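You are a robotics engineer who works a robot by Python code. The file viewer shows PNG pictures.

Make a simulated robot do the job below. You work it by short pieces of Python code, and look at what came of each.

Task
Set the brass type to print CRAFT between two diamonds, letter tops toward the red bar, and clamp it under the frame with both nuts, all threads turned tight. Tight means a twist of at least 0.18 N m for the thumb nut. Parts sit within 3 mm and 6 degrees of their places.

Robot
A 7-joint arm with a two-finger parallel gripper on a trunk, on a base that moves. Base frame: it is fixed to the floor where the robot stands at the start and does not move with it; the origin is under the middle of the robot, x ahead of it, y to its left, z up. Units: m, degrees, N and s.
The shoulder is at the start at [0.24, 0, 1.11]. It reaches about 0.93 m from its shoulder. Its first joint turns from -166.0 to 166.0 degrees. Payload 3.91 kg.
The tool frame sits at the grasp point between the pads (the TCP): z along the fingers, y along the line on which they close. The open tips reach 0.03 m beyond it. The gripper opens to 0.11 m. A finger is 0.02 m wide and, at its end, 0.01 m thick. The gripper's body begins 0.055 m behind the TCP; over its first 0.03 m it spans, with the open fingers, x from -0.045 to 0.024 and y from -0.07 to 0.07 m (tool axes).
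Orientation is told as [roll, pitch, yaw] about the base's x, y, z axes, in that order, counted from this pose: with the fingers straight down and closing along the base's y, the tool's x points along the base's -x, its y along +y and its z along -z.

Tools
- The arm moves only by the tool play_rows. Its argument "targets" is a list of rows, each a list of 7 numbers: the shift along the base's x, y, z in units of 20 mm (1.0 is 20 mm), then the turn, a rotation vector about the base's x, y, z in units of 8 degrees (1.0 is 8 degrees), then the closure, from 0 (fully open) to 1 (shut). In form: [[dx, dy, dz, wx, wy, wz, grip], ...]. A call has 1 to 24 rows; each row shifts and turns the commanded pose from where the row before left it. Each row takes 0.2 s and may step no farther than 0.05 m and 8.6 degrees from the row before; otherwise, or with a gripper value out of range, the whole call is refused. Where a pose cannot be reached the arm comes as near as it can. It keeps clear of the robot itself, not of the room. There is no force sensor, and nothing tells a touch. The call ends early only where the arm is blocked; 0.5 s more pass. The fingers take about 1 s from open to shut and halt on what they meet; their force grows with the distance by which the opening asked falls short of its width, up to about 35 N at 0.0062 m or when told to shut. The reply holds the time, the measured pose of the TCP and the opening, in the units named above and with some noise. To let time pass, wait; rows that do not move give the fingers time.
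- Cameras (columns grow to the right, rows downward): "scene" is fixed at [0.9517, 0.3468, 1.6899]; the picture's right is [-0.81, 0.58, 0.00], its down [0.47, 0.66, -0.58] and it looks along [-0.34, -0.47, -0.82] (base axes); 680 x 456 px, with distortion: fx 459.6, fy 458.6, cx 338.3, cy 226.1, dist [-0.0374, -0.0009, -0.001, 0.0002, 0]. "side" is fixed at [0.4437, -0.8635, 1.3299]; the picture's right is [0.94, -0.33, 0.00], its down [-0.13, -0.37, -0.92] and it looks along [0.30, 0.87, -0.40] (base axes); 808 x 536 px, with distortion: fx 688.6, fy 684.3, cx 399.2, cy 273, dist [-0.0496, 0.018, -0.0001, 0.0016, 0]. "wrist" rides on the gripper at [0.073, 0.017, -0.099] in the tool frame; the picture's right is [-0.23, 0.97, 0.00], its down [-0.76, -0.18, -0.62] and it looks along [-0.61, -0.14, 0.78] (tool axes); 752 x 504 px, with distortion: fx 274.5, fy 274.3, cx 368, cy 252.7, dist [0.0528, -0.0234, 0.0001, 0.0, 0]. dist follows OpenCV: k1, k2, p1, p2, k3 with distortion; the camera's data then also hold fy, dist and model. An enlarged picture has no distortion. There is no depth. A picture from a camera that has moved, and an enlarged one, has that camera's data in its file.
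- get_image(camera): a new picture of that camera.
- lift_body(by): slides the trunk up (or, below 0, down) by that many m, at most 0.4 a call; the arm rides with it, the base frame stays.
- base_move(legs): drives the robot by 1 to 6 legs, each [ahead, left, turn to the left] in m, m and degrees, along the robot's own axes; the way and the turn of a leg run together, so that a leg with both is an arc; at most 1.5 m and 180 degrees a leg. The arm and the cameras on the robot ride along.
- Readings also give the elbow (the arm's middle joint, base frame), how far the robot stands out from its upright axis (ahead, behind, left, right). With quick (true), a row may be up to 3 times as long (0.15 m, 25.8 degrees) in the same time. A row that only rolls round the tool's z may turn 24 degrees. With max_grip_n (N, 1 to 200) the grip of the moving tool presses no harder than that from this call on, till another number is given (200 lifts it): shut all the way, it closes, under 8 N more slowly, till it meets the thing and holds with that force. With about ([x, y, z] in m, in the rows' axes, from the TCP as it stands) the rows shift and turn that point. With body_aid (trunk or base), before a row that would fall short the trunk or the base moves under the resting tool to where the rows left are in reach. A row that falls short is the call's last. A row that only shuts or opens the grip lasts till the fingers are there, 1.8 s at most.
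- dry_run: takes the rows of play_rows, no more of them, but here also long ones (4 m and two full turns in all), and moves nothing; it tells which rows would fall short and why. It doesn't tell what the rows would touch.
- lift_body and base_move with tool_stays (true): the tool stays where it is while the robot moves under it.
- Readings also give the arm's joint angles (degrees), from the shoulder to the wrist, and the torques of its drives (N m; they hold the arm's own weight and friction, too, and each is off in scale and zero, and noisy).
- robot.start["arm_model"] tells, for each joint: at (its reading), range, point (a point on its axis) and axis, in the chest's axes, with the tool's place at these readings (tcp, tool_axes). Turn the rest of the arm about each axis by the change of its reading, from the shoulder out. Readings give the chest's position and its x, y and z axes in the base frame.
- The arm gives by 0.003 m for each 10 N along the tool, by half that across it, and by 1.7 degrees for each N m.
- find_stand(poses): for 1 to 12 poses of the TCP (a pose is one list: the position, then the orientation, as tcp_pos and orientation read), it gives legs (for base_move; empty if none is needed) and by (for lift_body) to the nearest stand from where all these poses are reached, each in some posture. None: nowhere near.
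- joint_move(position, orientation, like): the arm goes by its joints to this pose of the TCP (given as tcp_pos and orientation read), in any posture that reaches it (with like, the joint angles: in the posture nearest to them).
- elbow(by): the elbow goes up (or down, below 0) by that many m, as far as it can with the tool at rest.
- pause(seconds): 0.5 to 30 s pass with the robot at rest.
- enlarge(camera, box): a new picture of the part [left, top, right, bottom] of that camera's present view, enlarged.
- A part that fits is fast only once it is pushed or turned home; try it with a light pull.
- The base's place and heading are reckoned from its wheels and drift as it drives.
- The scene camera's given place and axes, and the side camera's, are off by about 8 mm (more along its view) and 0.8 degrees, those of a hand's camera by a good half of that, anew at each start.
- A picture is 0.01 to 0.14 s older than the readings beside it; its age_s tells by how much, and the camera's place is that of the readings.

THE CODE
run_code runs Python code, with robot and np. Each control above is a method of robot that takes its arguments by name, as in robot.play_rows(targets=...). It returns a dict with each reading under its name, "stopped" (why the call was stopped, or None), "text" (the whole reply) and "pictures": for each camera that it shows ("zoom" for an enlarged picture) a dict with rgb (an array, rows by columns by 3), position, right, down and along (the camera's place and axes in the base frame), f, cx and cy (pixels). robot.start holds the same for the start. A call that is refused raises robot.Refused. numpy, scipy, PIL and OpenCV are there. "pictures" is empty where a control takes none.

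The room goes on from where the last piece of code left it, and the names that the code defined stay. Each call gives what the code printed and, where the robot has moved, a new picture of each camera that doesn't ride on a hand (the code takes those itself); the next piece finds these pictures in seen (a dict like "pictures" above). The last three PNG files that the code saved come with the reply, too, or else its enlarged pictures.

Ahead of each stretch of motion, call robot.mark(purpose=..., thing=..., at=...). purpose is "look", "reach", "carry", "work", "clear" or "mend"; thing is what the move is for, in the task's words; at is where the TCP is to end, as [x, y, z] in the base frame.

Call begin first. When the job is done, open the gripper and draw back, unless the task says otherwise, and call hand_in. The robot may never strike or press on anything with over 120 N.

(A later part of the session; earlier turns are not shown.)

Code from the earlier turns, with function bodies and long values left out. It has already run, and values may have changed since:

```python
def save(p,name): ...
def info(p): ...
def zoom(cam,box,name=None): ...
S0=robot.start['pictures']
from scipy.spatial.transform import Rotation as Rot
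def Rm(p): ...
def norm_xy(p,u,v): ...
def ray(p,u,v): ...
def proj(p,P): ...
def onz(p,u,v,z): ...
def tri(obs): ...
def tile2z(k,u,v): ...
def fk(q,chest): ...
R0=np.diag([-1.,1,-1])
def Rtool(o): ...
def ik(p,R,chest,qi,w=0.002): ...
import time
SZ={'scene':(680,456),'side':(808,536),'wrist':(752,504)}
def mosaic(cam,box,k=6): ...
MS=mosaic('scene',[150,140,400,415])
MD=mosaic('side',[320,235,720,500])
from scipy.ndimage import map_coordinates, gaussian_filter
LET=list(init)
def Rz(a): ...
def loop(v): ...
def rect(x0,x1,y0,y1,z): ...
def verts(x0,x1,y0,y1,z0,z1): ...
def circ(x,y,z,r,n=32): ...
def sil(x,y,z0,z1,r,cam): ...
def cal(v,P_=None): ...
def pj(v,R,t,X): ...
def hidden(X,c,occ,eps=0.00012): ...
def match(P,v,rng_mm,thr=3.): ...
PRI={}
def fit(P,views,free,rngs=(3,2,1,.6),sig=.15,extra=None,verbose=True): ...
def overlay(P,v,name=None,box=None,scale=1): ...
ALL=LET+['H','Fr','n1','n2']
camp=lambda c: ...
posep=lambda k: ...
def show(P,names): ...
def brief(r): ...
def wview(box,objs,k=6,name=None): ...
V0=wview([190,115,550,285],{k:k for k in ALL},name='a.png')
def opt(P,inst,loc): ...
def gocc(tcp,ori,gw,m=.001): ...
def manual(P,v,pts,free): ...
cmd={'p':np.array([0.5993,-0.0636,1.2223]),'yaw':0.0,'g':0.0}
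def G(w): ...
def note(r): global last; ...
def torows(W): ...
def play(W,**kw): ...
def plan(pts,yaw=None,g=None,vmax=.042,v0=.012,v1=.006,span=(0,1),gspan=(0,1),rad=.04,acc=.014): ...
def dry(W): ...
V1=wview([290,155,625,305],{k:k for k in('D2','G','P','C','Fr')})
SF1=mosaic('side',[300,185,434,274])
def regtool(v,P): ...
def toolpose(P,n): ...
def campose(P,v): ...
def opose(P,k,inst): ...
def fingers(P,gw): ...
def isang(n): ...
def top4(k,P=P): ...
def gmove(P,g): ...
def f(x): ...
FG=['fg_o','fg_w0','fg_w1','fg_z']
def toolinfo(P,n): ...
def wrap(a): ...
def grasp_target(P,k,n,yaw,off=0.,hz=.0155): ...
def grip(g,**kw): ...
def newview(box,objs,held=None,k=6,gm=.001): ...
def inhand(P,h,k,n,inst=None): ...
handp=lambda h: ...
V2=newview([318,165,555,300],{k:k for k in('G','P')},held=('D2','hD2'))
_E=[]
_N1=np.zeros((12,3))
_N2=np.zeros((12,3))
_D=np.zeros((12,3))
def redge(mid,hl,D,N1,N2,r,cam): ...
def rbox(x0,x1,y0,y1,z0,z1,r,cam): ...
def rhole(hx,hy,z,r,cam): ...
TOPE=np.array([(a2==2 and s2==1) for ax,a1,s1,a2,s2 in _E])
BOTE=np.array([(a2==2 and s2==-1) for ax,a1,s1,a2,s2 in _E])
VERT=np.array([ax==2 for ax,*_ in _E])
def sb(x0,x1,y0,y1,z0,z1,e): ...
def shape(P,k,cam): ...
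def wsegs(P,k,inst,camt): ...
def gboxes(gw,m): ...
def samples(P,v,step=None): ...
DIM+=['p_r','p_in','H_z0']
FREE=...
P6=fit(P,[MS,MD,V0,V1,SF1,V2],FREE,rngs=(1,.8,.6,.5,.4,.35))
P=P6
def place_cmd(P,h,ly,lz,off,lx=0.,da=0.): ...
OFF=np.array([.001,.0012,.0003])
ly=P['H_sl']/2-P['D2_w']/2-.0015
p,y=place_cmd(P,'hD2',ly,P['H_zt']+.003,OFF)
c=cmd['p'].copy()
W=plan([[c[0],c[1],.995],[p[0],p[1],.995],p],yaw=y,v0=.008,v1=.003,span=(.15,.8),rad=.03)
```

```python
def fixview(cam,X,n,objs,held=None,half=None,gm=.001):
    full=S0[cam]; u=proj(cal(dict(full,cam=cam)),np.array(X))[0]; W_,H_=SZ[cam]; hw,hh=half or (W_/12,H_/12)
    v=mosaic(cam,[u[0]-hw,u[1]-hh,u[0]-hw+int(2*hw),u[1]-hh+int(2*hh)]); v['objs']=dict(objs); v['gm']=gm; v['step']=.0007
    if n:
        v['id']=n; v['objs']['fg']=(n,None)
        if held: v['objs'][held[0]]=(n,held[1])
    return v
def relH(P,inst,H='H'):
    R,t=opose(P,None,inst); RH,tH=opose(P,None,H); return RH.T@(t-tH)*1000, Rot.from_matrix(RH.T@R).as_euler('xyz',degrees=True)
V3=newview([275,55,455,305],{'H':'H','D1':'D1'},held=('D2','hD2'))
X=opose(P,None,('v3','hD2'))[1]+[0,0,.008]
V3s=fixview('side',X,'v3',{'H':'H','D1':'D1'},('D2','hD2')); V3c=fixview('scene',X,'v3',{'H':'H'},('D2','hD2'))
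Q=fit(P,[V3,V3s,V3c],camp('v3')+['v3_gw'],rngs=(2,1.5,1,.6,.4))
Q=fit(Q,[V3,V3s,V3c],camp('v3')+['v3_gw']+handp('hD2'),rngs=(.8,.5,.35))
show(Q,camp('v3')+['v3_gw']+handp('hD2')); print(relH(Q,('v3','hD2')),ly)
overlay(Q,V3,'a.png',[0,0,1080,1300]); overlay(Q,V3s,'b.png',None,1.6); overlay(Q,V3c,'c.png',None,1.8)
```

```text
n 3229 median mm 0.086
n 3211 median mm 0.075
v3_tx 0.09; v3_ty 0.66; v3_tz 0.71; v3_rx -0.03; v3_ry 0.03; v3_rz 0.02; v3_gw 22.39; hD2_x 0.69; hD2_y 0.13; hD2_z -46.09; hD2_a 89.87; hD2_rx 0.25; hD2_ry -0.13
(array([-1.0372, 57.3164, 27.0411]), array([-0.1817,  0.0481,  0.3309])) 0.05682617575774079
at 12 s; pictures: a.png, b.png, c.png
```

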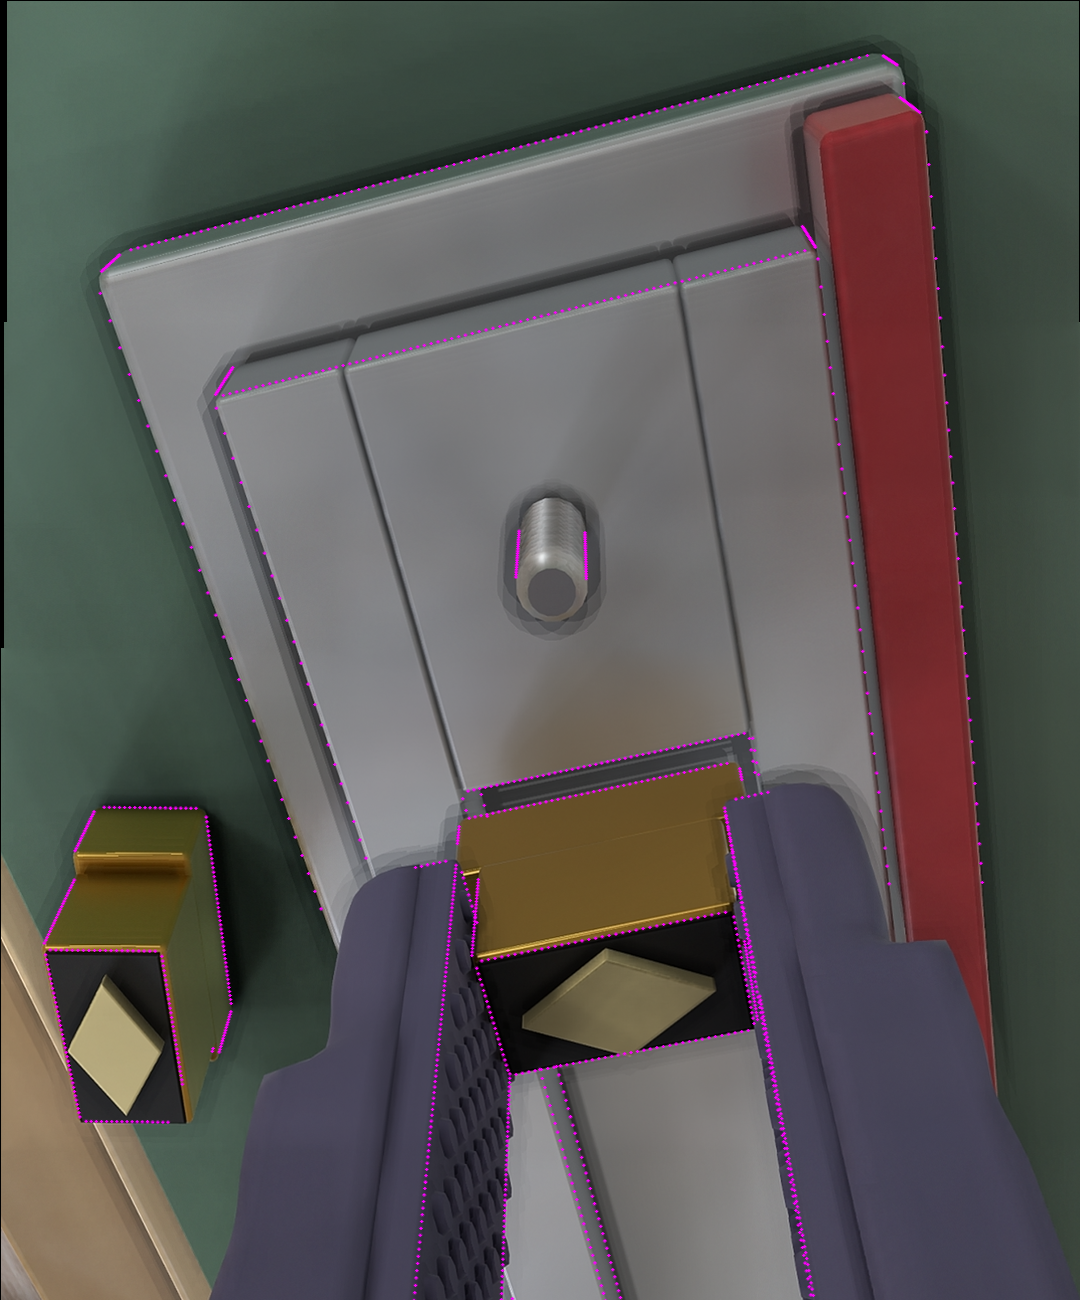

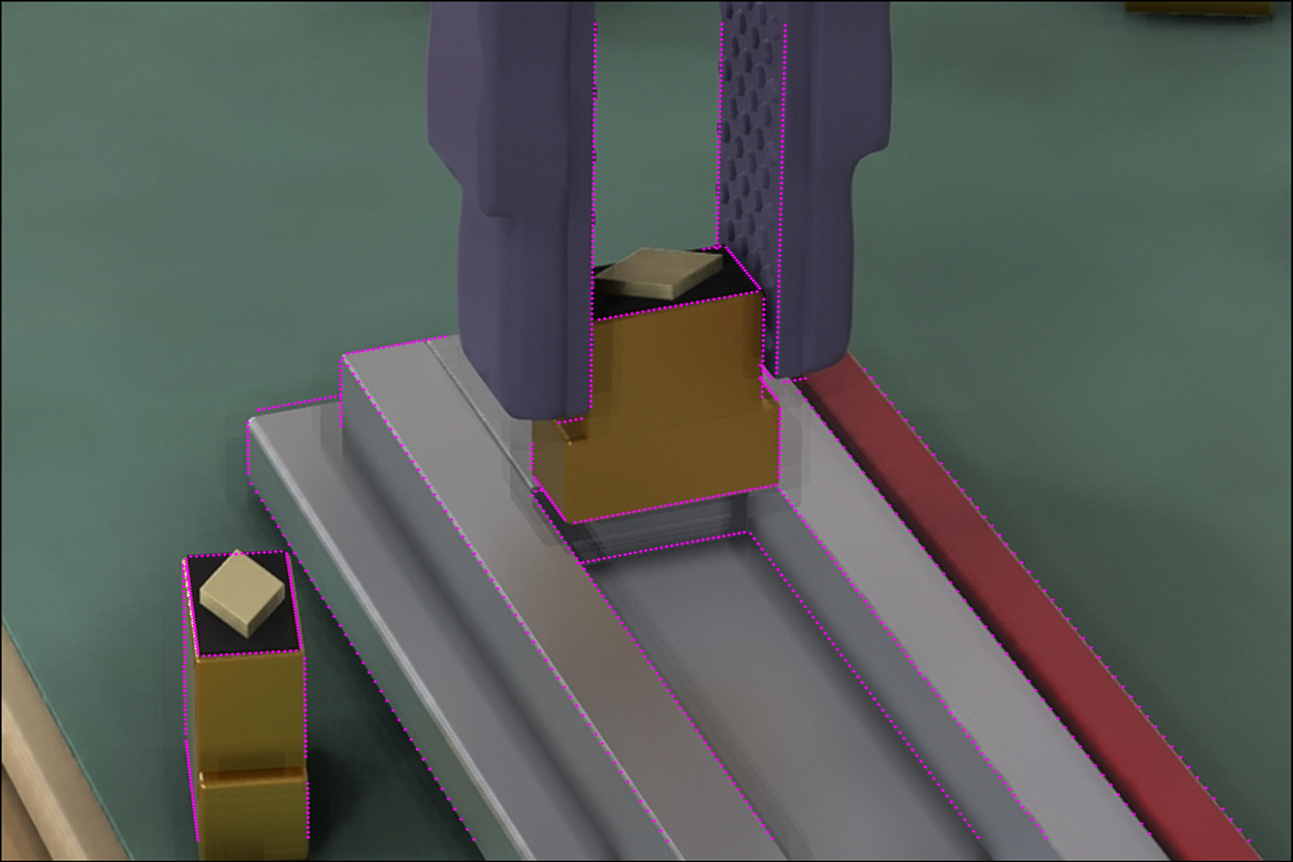

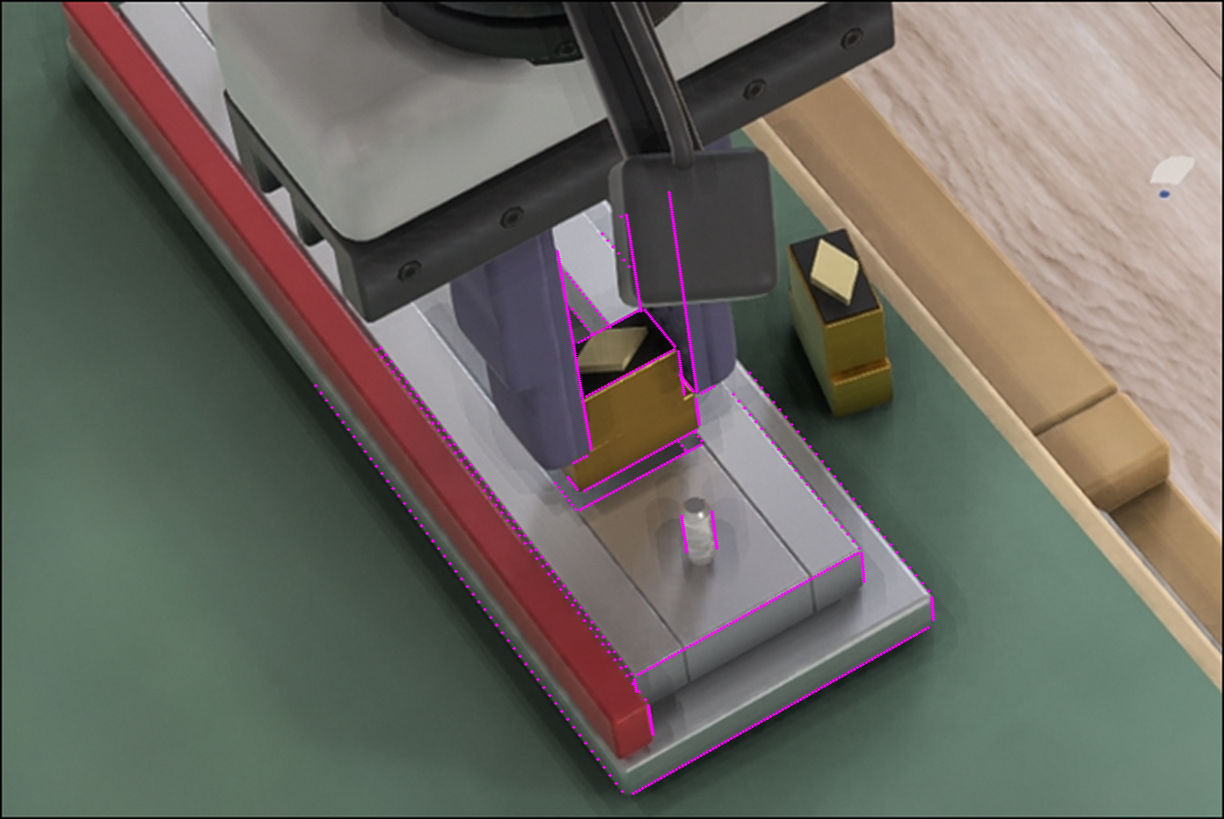

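```python
P=Q
_shape=shape
def shape(P,k,cam):
    if k!='H': return _shape(P,k,cam)
    zb,zt=P['H_zb'],P['H_zt']; sl,sw,bl,bw,pl,pw=[P['H_'+s]/2 for s in('sl','sw','bl','bw','pl','pw')]; sd=P['H_sd']/2; sr=P['H_sr']; sh=P['H_sh']; rl=P['H_rl']/2; r=P['H_r']; zp=P['H_zp']
    S1,s1,c1=rhole(sw,sl,zt,r,cam); S2,s2,c2=rbox(-bw,bw,-bl,bl,zb,zt,r,cam); S3,s3,c3=rbox(-pw,pw,-pl,pl,P['H_z0'],zp,P['H_r2'],cam); S4,s4,c4=rbox(P['H_r0'],P['H_r1'],-rl,rl,zb,P['H_rz'],.001,cam)
    S=[S1,S2,S3,S4,rect(-sw,sw,-sl,sl,zb)]+[sil(0,s*sd,zt+.001,zt+sh-.002,sr,cam) for s in(-1,1)]+[circ(0,s*sd,zt+sh,P['H_st'],16) for s in(-1,1)]
    wt=np.r_[np.ones(4),(s2|c2)&~BOTE,s3,s4&~BOTE,np.ones(4),np.ones(4),np.ones(32)]; e=r*.4
    O=[sb(-pw,pw,-pl,pl,P['H_z0'],zb,.0008),sb(-bw,-sw,-bl,bl,zb,zt,e),sb(sw,bw,-bl,bl,zb,zt,e),sb(-bw,bw,sl,bl,zb,zt,e),sb(-bw,bw,-bl,-sl,zb,zt,e),sb(P['H_r0'],P['H_r1'],-rl,rl,zb,P['H_rz'],.0004),('c',0,sd,sr,zt,zt+sh),('c',0,-sd,sr,zt,zt+sh)]
    return np.concatenate(S),O,wt
def gboxes(gw,m):
    h=gw/2+.0005
    return [('b',-.01-m,.01+m,h,h+.0105+m,-.06,.03+m),('b',-.01-m,.01+m,-h-.0105-m,-h,-.06,.03+m),
       ('b',-.0105-m,.0105+m,h,h+.019+m,-.06,.003),('b',-.0105-m,.0105+m,-h-.019-m,-h,-.06,.003),
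       ('b',-.045,.025,-.075,.075,-.14,-.052)]
P.update(H_zp=.0118,H_r2=.0015,H_st=.002,H_sh=.0165,H_pl=.230,H_pw=.072); PRI['H_r2']=(.0015,.0005)
DIM+=['H_zp','H_r2','H_st','H_sh']
V3c['skip']=('fg',)
GV=[MS,MD,V0,V1,SF1,V2,V3,V3s,V3c]
FREE=camp('scene')+camp('side')+camp('wrist')+sum([camp('v%d'%i) for i in range(4)],[])+['v1_gw','v2_gw','v3_gw','zm']+sum([posep(k) for k in ALL+['D2b']],[])+DIM+FG+handp('hD2')
t0=time.time(); P7=fit(P,GV,FREE,rngs=(.8,.6,.45,.35)); print(time.time()-t0)
show(P7,FREE); print(relH(P7,('v3','hD2')))
# seams
c=cal(V3,P7); RH,tH=opose(P7,None,'H')
from scipy.ndimage import gaussian_filter1d
gray=V3['rgb'].astype(float).mean(2)
for s in(-1,1):
    xs=np.linspace(-.001,.001,81)+s*.0145; out=[]
    for yy in(.07,.08,.09,.1):
        pr=0
        for dy in np.linspace(-.003,.003,13):
            u=proj(c,np.stack([xs,0*xs+yy+dy,0*xs+P7['H_zt']-.0002],1)@RH.T+tH); pr=pr+map_coordinates(gray,[u[:,1],u[:,0]],order=1)
        out.append(round(xs[gaussian_filter1d(pr,3).argmin()]*1000,2))
    print(out)
overlay(P7,V3,'a.png',[300,450,850,1100],2)
```

```text
n 16606 median mm 0.06
40.00498056411743
scene_tx 2.38; scene_ty -1.09; scene_tz 7.31; scene_rx 0.03; scene_ry -0.37; scene_rz -0.44; side_tx -0.49; side_ty 0.60; side_tz 11.28; side_rx -0.13; side_ry 0.28; side_rz 0.15; wrist_tx -4.72; wrist_ty 1.14; wrist_tz -4.73; wrist_rx -0.17; wrist_ry 0.19; wrist_rz 0.09; v0_tx -0.05; v0_ty -0.18; v0_tz 0.02; v0_rx 0.03; v0_ry 0.11; v0_rz 0.00; v1_tx 0.05; v1_ty 0.31; v1_tz 0.09; v1_rx 0.02; v1_ry 0.05; v1_rz -0.03; v2_tx -0.20; v2_ty -0.53; v2_tz -0.70; v2_rx -0.11; v2_ry -0.06; v2_rz -0.07; v3_tx 0.22; v3_ty 0.36; v3_tz 0.65; v3_rx -0.00; v3_ry -0.00; v3_rz -0.01; v1_gw 41.96; v2_gw 22.40; v3_gw 22.40; zm 880.81; A_x 769.67; A_y -406.14; A_a 74.33; F_x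 846.89; F_y -417.03; F_a -141.09; D1_x 644.57; D1_y -210.18; D1_a 76.66; R_x 847.54; R_y -45.41; R_a 66.21; T_x 931.26; T_y -48.67; T_a 73.31; C_x 924.58; C_y 96.93; C_a 158.46; D2_x 737.60; D2_y 158.57; D2_a 15.00; E_x 752.00; E_y -12.01; E_a 2.14; P_x 827.01; P_y 117.90; P_a -4.22; G_x 752.04; G_y 117.88; G_a 176.87; H_x 701.96; H_y -256.90; H_a -0.02; Fr_x 766.66; Fr_y 32.03; Fr_a -91.24; n1_x 844.22; n1_y -337.33; n2_x 846.40; n2_y -131.80; D2b_x 737.17; D2b_y 158.59; D2b_a 15.20; bd 22.96; fd 27.81; fh 11.68; ph 27.40; H_zb 12.55; H_zt 23.94; H_sl 129.59; H_sw 28.91; H_bl 210.09; H_bw 51.93; H_pl 229.76; H_pw 71.96; H_sd 175.93; H_sr 2.92; H_r0 27.02; H_r1 35.31; H_rl 225.69; H_rz 25.23; Fr_l 209.97; Fr_w 44.06; Fr_t 4.63; Fr_sl 131.77; Fr_sw 24.74; Fr_hr 3.75; N_r 13.35; N_z0 2.28; N_z1 10.14; N_hr 3.26; A_w 24.80; F_w 15.66; D1_w 12.80; R_w 21.85; T_w 18.84; C_w 20.25; D2_w 12.82; E_w 14.28; P_w 17.32; G_w 23.38; p_r 0.53; p_in 0.36; H_z0 1.77; H_zp 11.71; H_r2 1.63; H_st 1.94; H_sh 16.26; fg_o 0.81; fg_w0 19.77; fg_w1 19.76; fg_z 30.01; hD2_x 0.85; hD2_y 0.10; hD2_z -46.50; hD2_a 89.89; hD2_rx 0.19; hD2_ry -0.12
(array([-1.0443, 57.4085, 27.0521]), array([-0.1451,  0.0732,  0.2902]))
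[np.float64(-14.55), np.float64(-14.53), np.float64(-14.53), np.float64(-14.53)]
[np.float64(14.62), np.float64(14.6), np.float64(14.58), np.float64(14.58)]
at 12 s; pictures: a.png
```

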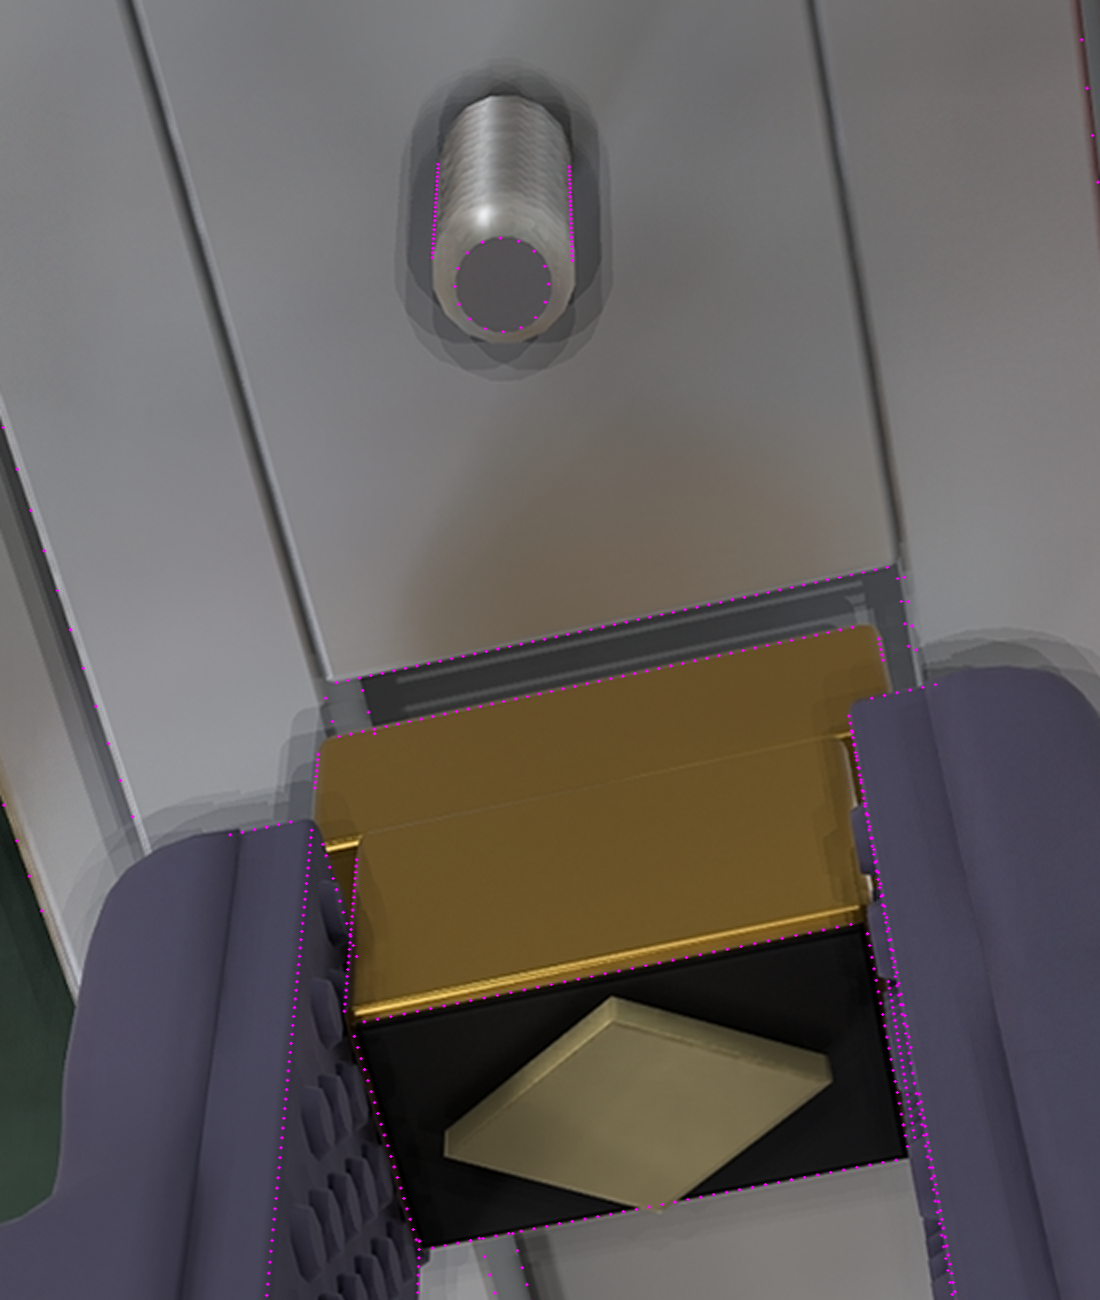

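```python
P=P7
SET={}   # pieces already in the slot: name -> instance
def step(d,dyaw=0.,g=None,n=1,**kw):
    d=np.array(d,float)/1000; c=cmd['p'].copy(); y=cmd['yaw']; g=cmd['g'] if g is None else g
    return play([[*(c+d*(i+1)/n),y+dyaw*(i+1)/n,g] for i in range(n)],**kw)
def measure(k,h,extra={},wbox=(305,130,445,290),freehand=True,cams=('side','scene'),out=True,H='H'):
    global P
    objs={'H':H,**SET,**extra}
    v=newview(list(wbox),objs,held=(k,h)); n=v['id']
    X=opose(P,None,(n,h))[1]+[0,0,.008]; vs=[v]+[fixview(c,X,n,objs,(k,h)) for c in cams]
    for u in vs[1:]:
        if u['cam']=='scene': u['skip']=('fg',)
    Q=fit(P,vs,camp(n)+[n+'_gw'],rngs=(1.5,1,.6,.4),verbose=False)
    if freehand:
        for q in handp(h): PRI[q]=(Q[q],1. if isang(q) else .001)
        Q=fit(Q,vs,camp(n)+[n+'_gw']+handp(h),rngs=(.8,.5,.35))
    P=Q; show(P,camp(n)+handp(h)); rel=relH(P,(n,h),H); print('rel',rel,'actual-cmd',np.round((toolpose(P,n)[1]-cmd['p'])*1000,2))
    if out:
        for u,nm,s in zip(vs,('a.png','b.png','c.png'),(1,1.2,1.4)): overlay(P,u,nm,None,s)
    measure.vs=vs
    return rel
robot.mark(purpose='carry',thing='first diamond',at=(cmd['p']+[.001,0,-.015]).tolist())
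step([1.05,-.2,-1.8],dyaw=-.3)
rel=measure('D2','hD2')
```

```text
t 12.1 tcp [0.7007, -0.1995, 0.9524] d [-1.1  0.7 -0. ] ori [-0.3, 0.0, -89.7] yawcmd -90.0 w 0.0226 q [85.2, 98.7, -85.8, 130.2, -80.4, 87.8, -45.3] tq [1.53, 11.35, 8.05, -1.08, -0.14, -0.04, -0.06] chz 1.1096  
n 2356 median mm 0.063
v4_tx 0.78; v4_ty 0.66; v4_tz 0.70; v4_rx -0.05; v4_ry -0.00; v4_rz 0.04; hD2_x 0.75; hD2_y 0.14; hD2_z -46.45; hD2_a 89.85; hD2_rx 0.21; hD2_ry -0.05
rel (array([-0.3184, 56.5394, 25.6686]), array([-0.1511,  0.0841,  0.2864])) actual-cmd [-0.05  0.64  0.5 ]
at 12 s; pictures: scene, side, a.png, b.png, c.png
```

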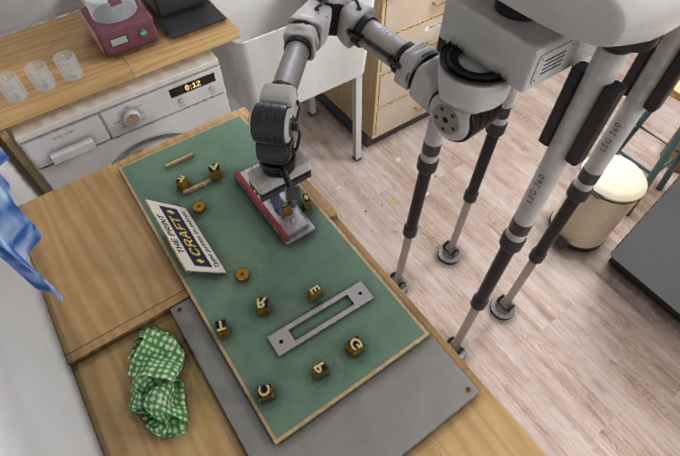

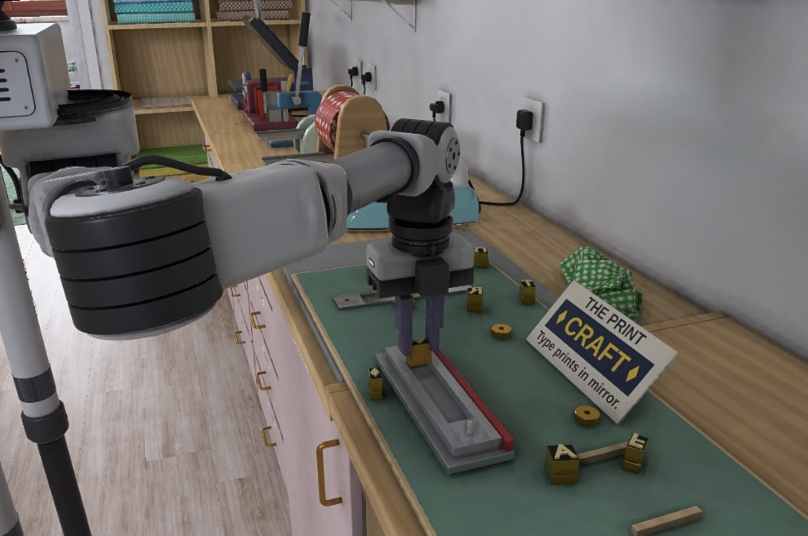

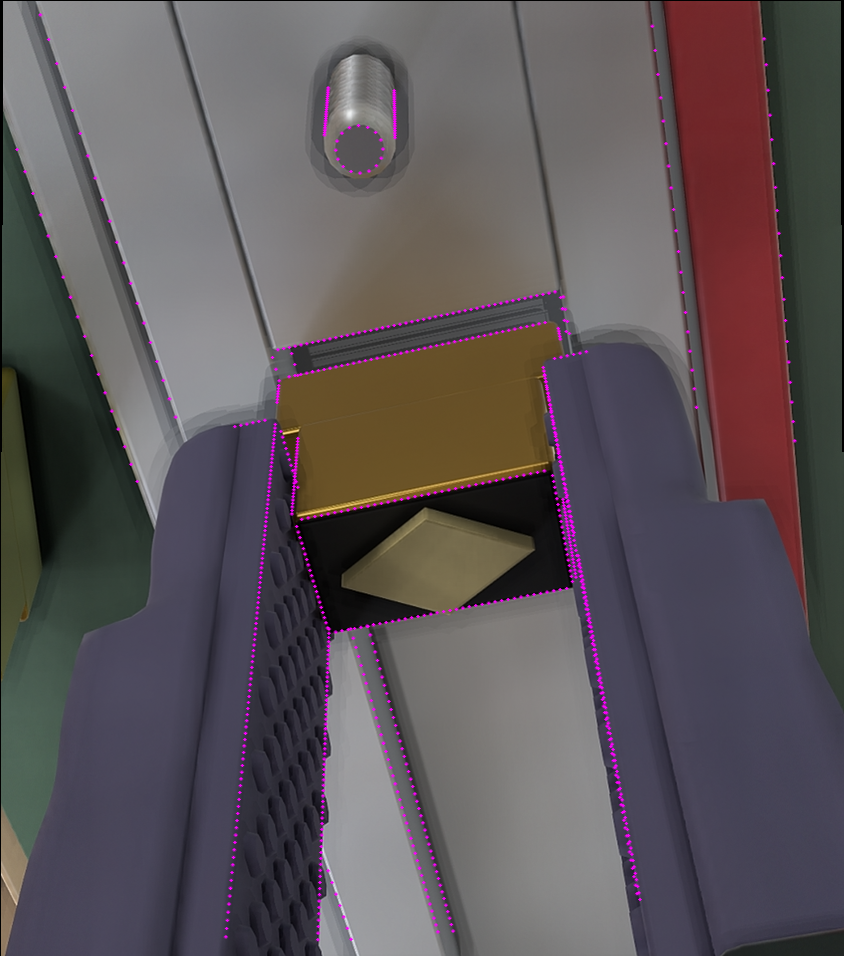

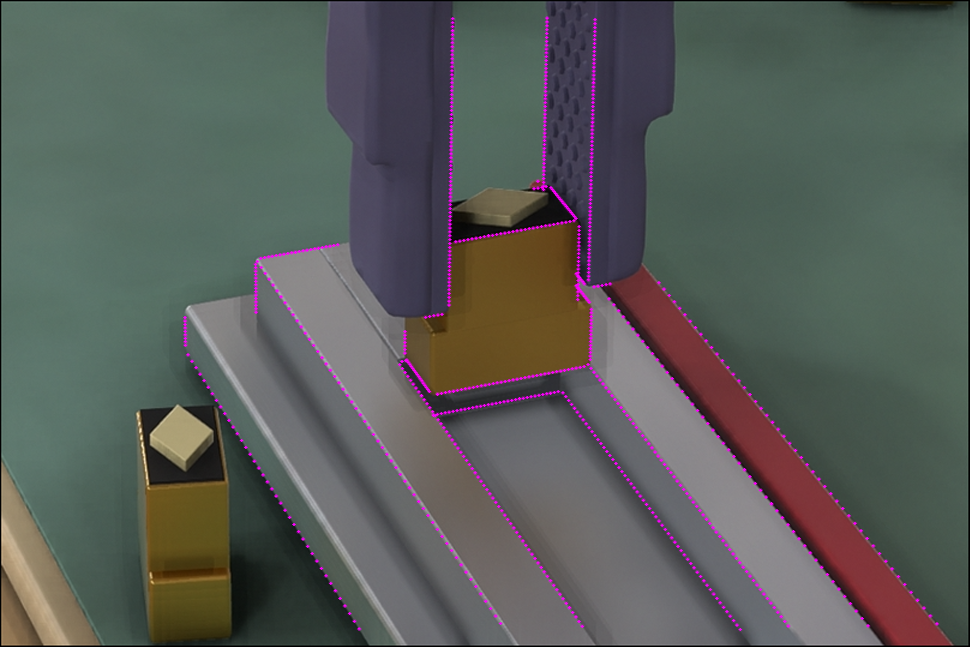

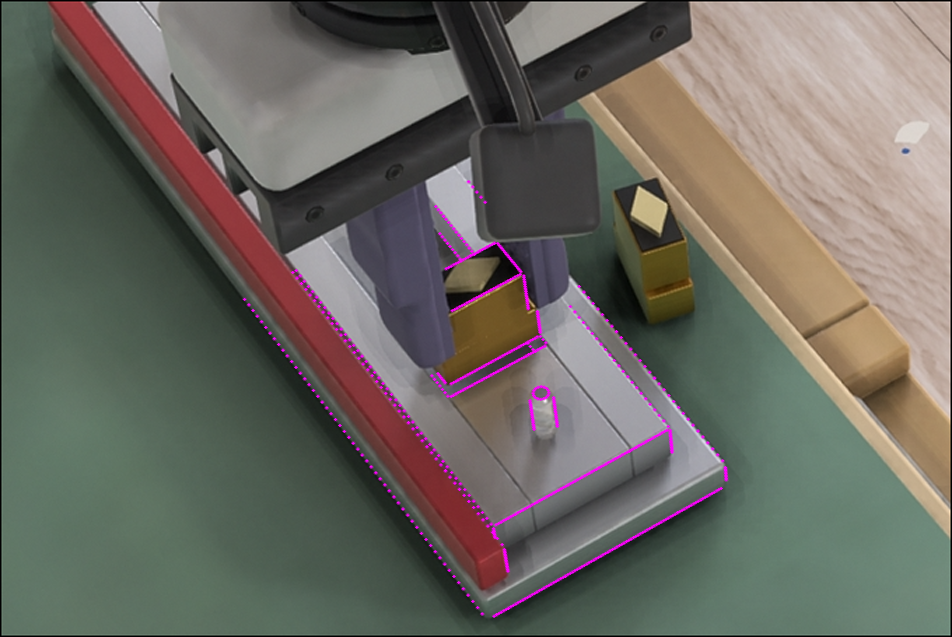

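```python
def rel_rows(ds,g=None,dyaw=0.):
    c=cmd['p'].copy(); g=cmd['g'] if g is None else g
    return [[*(c+np.array(d)/1000),cmd['yaw']+dyaw,g] for d in ds]
play(rel_rows([(.3,0,-1.5),(.3,0,-4),(.3,.2,-8),(.3,.8,-11.5),(.3,1.6,-12.8)]))
rel=measure('D2','hD2')
```

```text
t 13.4 tcp [0.7011, -0.1991, 0.9399] d [-1.  -0.5  0.3] ori [-0.2, 0.0, -89.7] yawcmd -90.0 w 0.0226 q [84.9, 98.0, -87.5, 130.5, -82.2, 86.9, -44.7] tq [1.29, 11.58, 7.67, -1.01, -0.06, 0.02, -0.02] chz 1.1097  
n 2196 median mm 0.072
v5_tx 1.28; v5_ty -0.32; v5_tz 0.90; v5_rx 0.02; v5_ry 0.12; v5_rz 0.07; hD2_x 0.77; hD2_y 0.11; hD2_z -46.53; hD2_a 89.91; hD2_rx 0.08; hD2_ry 0.09
rel (array([-0.2769, 57.1722, 13.218 ]), array([0.0111, 0.2924, 0.2967])) actual-cmd [-0.21 -0.32  0.93]
at 13 s; pictures: scene, side, a.png, b.png, c.png
```

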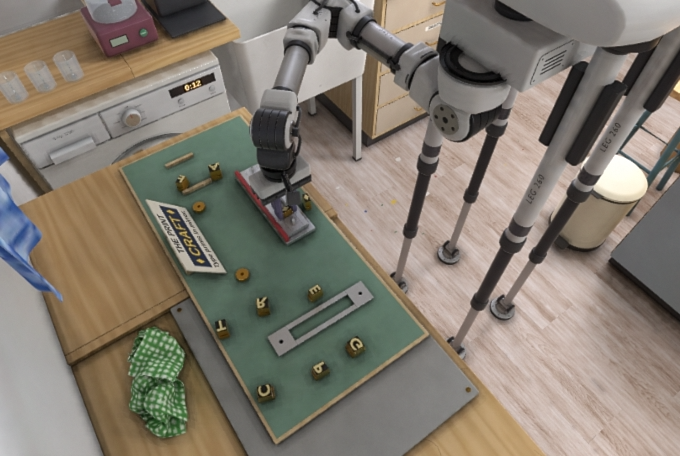

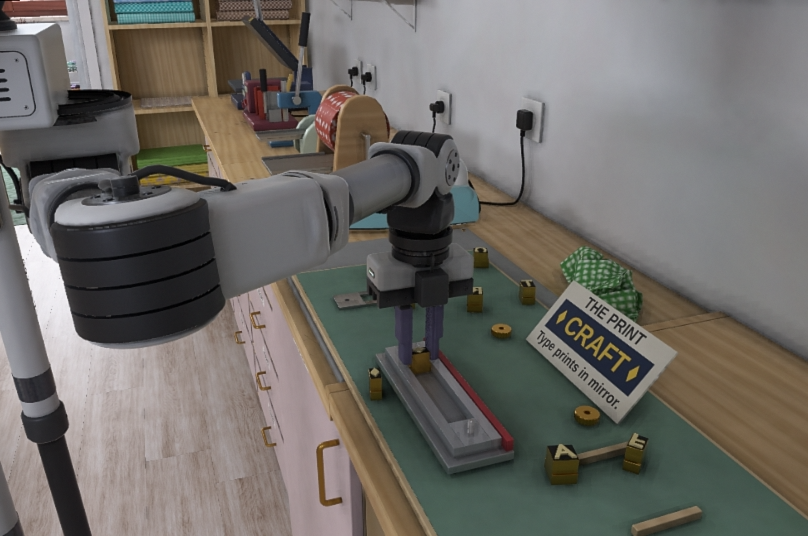

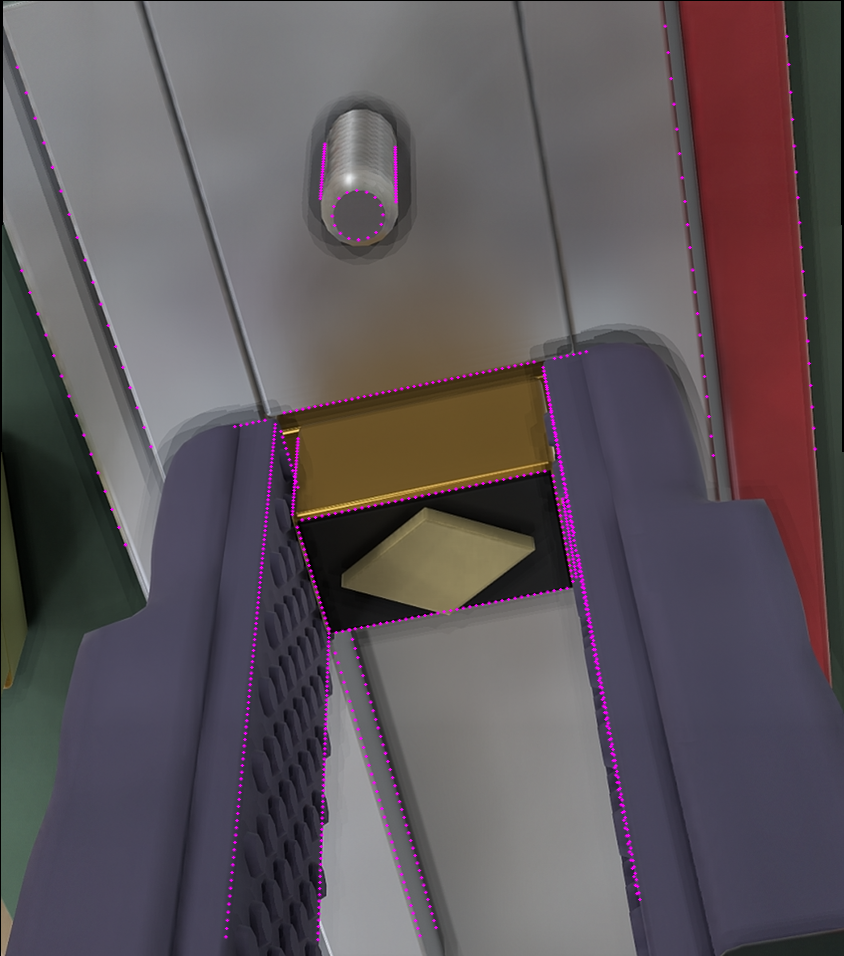

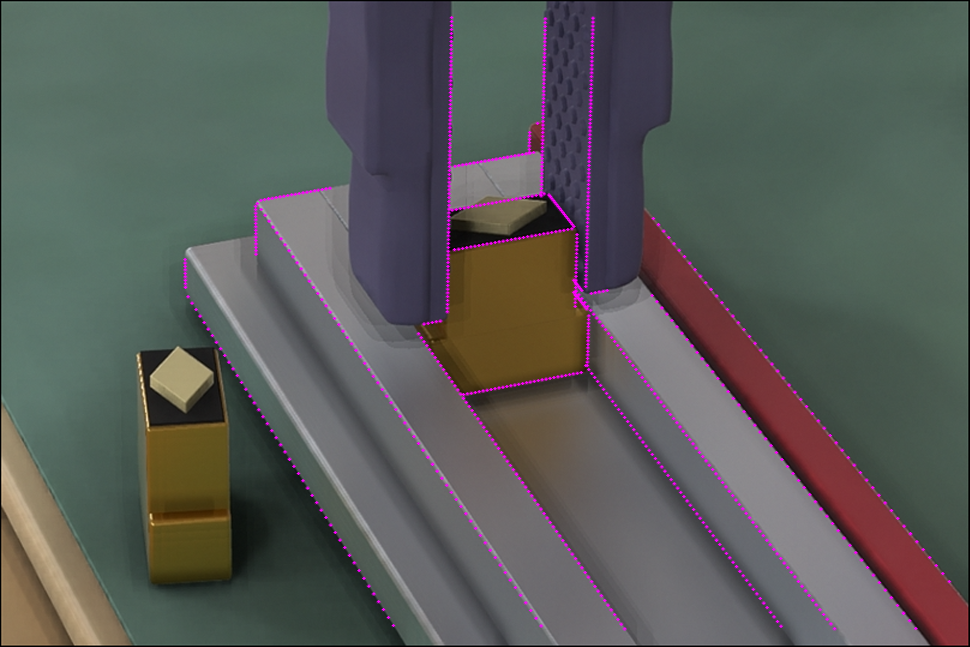

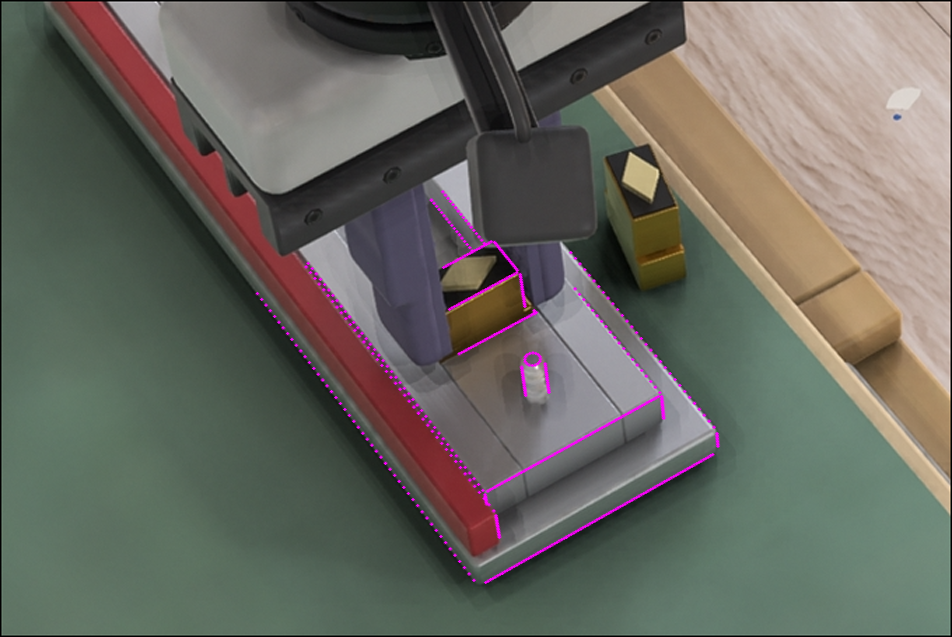

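```python
play(rel_rows([(.2,1.3,-.5),(.2,1.4,-1.5)]))
rel=measure('D2','hD2',out=False); overlay(P,measure.vs[0],'a.png',[150,200,700,700],2)
```

```text
t 14.1 tcp [0.7017, -0.1987, 0.9394] d [-0.6 -1.5  1.3] ori [-0.2, -0.1, -89.6] yawcmd -90.0 w 0.0226 q [84.6, 98.0, -87.7, 130.4, -82.3, 86.9, -44.5] tq [-0.2, 11.43, 7.32, -1.17, 0.1, -0.44, -0.04] chz 1.1097  
n 2189 median mm 0.079
v6_tx 0.85; v6_ty 0.67; v6_tz 0.86; v6_rx 0.02; v6_ry 0.08; v6_rz -0.04; hD2_x 0.63; hD2_y 0.08; hD2_z -46.46; hD2_a 89.77; hD2_rx 0.03; hD2_ry 0.25
rel (array([ 0.0805, 58.5836, 12.5337]), array([0.1106, 0.3334, 0.1407])) actual-cmd [-0.04 -0.4   1.68]
at 14 s; pictures: scene, side, a.png
```

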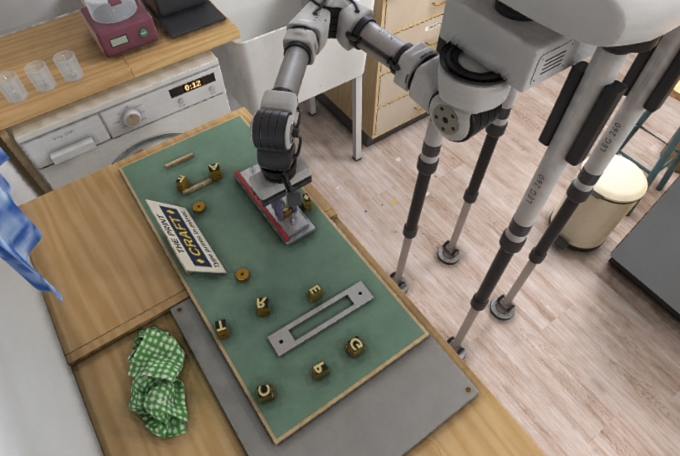

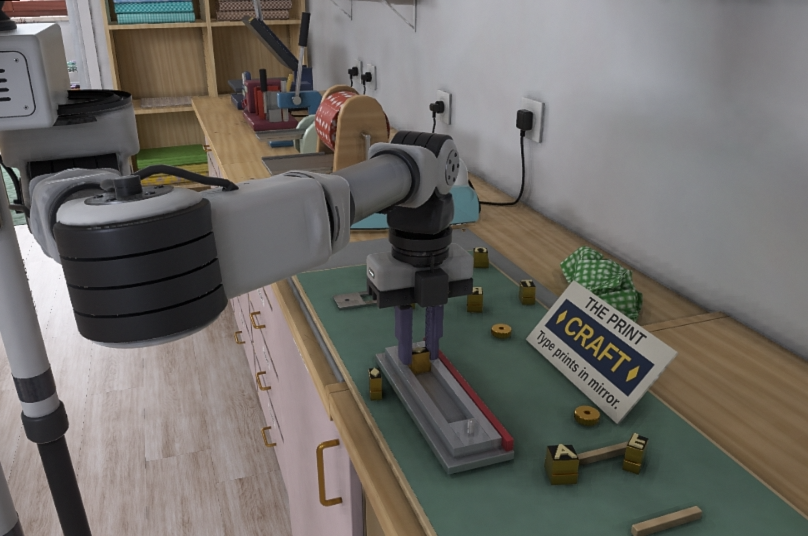

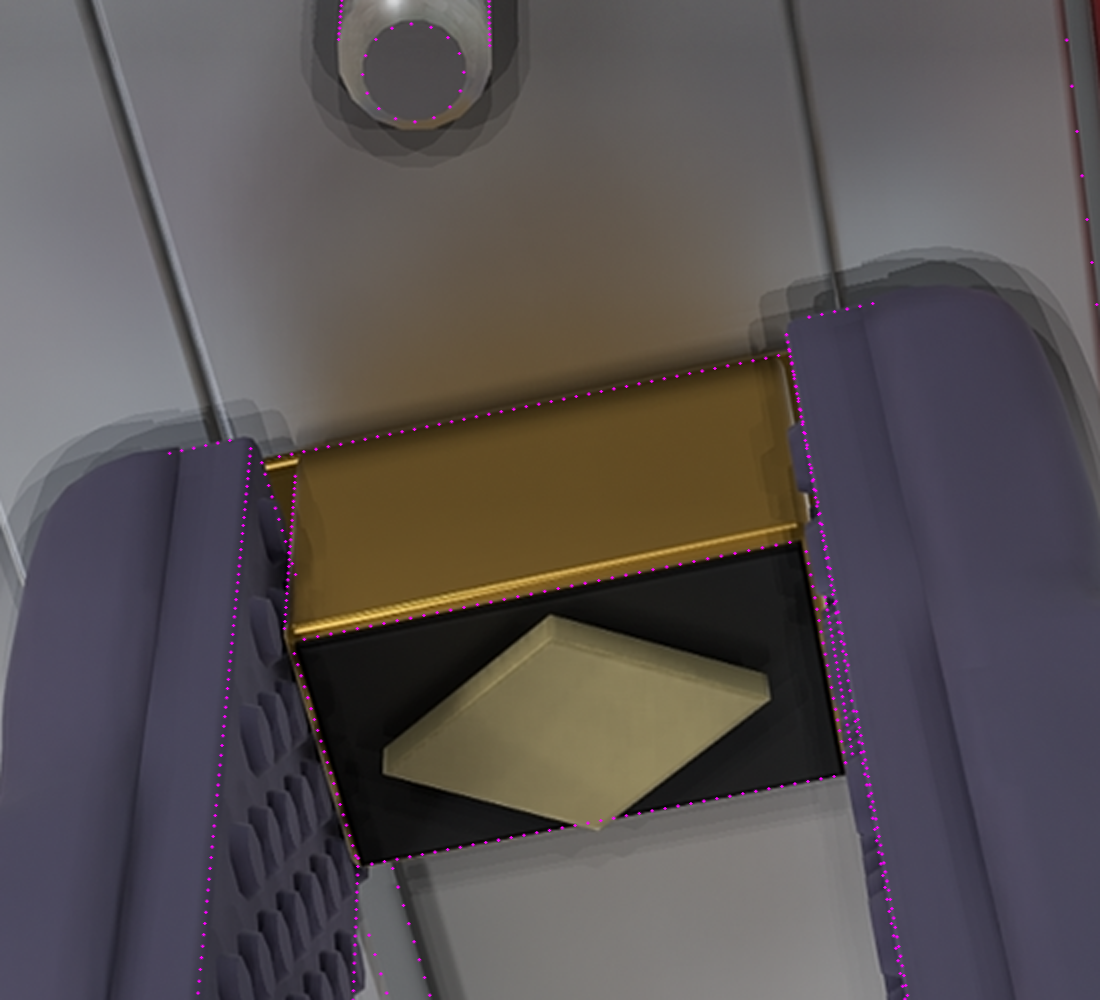

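```python
def setpiece(k,rel):
    s='s'+k; X=opt(P,'H',(rel[0][0]/1000,rel[0][1]/1000,0)); P.update({s+'_x':X[0],s+'_y':X[1],s+'_z':P['H_zb'],s+'_a':P['H_a']+rel[1][2]}); SET[k]=s
setpiece('D2',rel)
OFF=np.array([.0006,.001,.0006])
def release_and_reach(k,yaw,off,name,thing,zt=.98,gopen=.033,gw=.038):
    robot.mark(purpose='clear',thing=thing,at=(cmd['p']+[0,0,.04]).tolist())
    grip(G(gopen))
    R,t=opose(P,k,k); p=t+R@[0,off,.0155+.030]-OFF; c=cmd['p'].copy()
    W=plan([[c[0],c[1],zt+.012],[p[0],p[1],zt+.005],p],yaw=yaw,g=G(gw),v0=.008,v1=.004,span=(.12,.85),gspan=(.2,.6),rad=.025); print(len(W),dry(W))
    robot.mark(purpose='reach',thing=name,at=p.tolist())
    return play(W)
def atgrasp(k,others=(),wbox=(305,150,445,290)):
    global P
    v=newview(list(wbox),{q:q for q in (k,)+tuple(others)}); n=v['id']
    vs=[v,fixview('side',opt(P,k,(0,0,.025)),n,{q:q for q in (k,)+tuple(others)})] if atgrasp.side else [v]
    P=fit(P,vs,camp(n)+[n+'_gw'],rngs=(2,1.3,.8,.5,.35))
    tt,e,tip=toolinfo(P,n); R,t=opose(P,k,k); print('tip centre in piece frame',np.round(R.T@(tip-t)*1000,2),'tool',np.round(e,2),'dyaw',round(wrap(e[2]+90-P[k+'_a']),2),'actual-cmd',np.round((tt-cmd['p'])*1000,2))
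    for u,nm in zip(vs,('a.png','b.png')): overlay(P,u,nm)
    return n
atgrasp.side=True
release_and_reach('T',P['T_a']-90,-.0022,'letter T','first diamond')
n=atgrasp('T')
```

```text
t 14.9 tcp [0.7013, -0.1959, 0.9405] d [-1.   1.3  2.4] ori [0.0, 0.0, -89.7] yawcmd -90.0 w 0.0333 q [84.7, 98.0, -87.6, 130.7, -82.4, 86.6, -44.3] tq [1.45, 11.48, 7.9, -1.5, -0.03, 0.06, -0.11] chz 1.1097  
14 every row is in reach
t 18.1 tcp [0.9327, -0.0494, 0.9258] d [-0.1  0.9  0.1] ori [0.0, 0.0, -16.9] yawcmd -16.69 w 0.0385 q [40.1, 93.6, -90.7, 85.9, -86.4, 89.5, -117.4] tq [0.95, 17.6, 9.24, -1.15, -0.06, 0.06, 0.0] chz 1.1097  
n 995 median mm 0.06
tip centre in piece frame [-0.87 -1.9  21.19] tool [ -0.04  -0.15 -16.81] dyaw -0.12 actual-cmd [0.01 0.29 0.29]
at 18 s; pictures: scene, side, a.png, b.png
```

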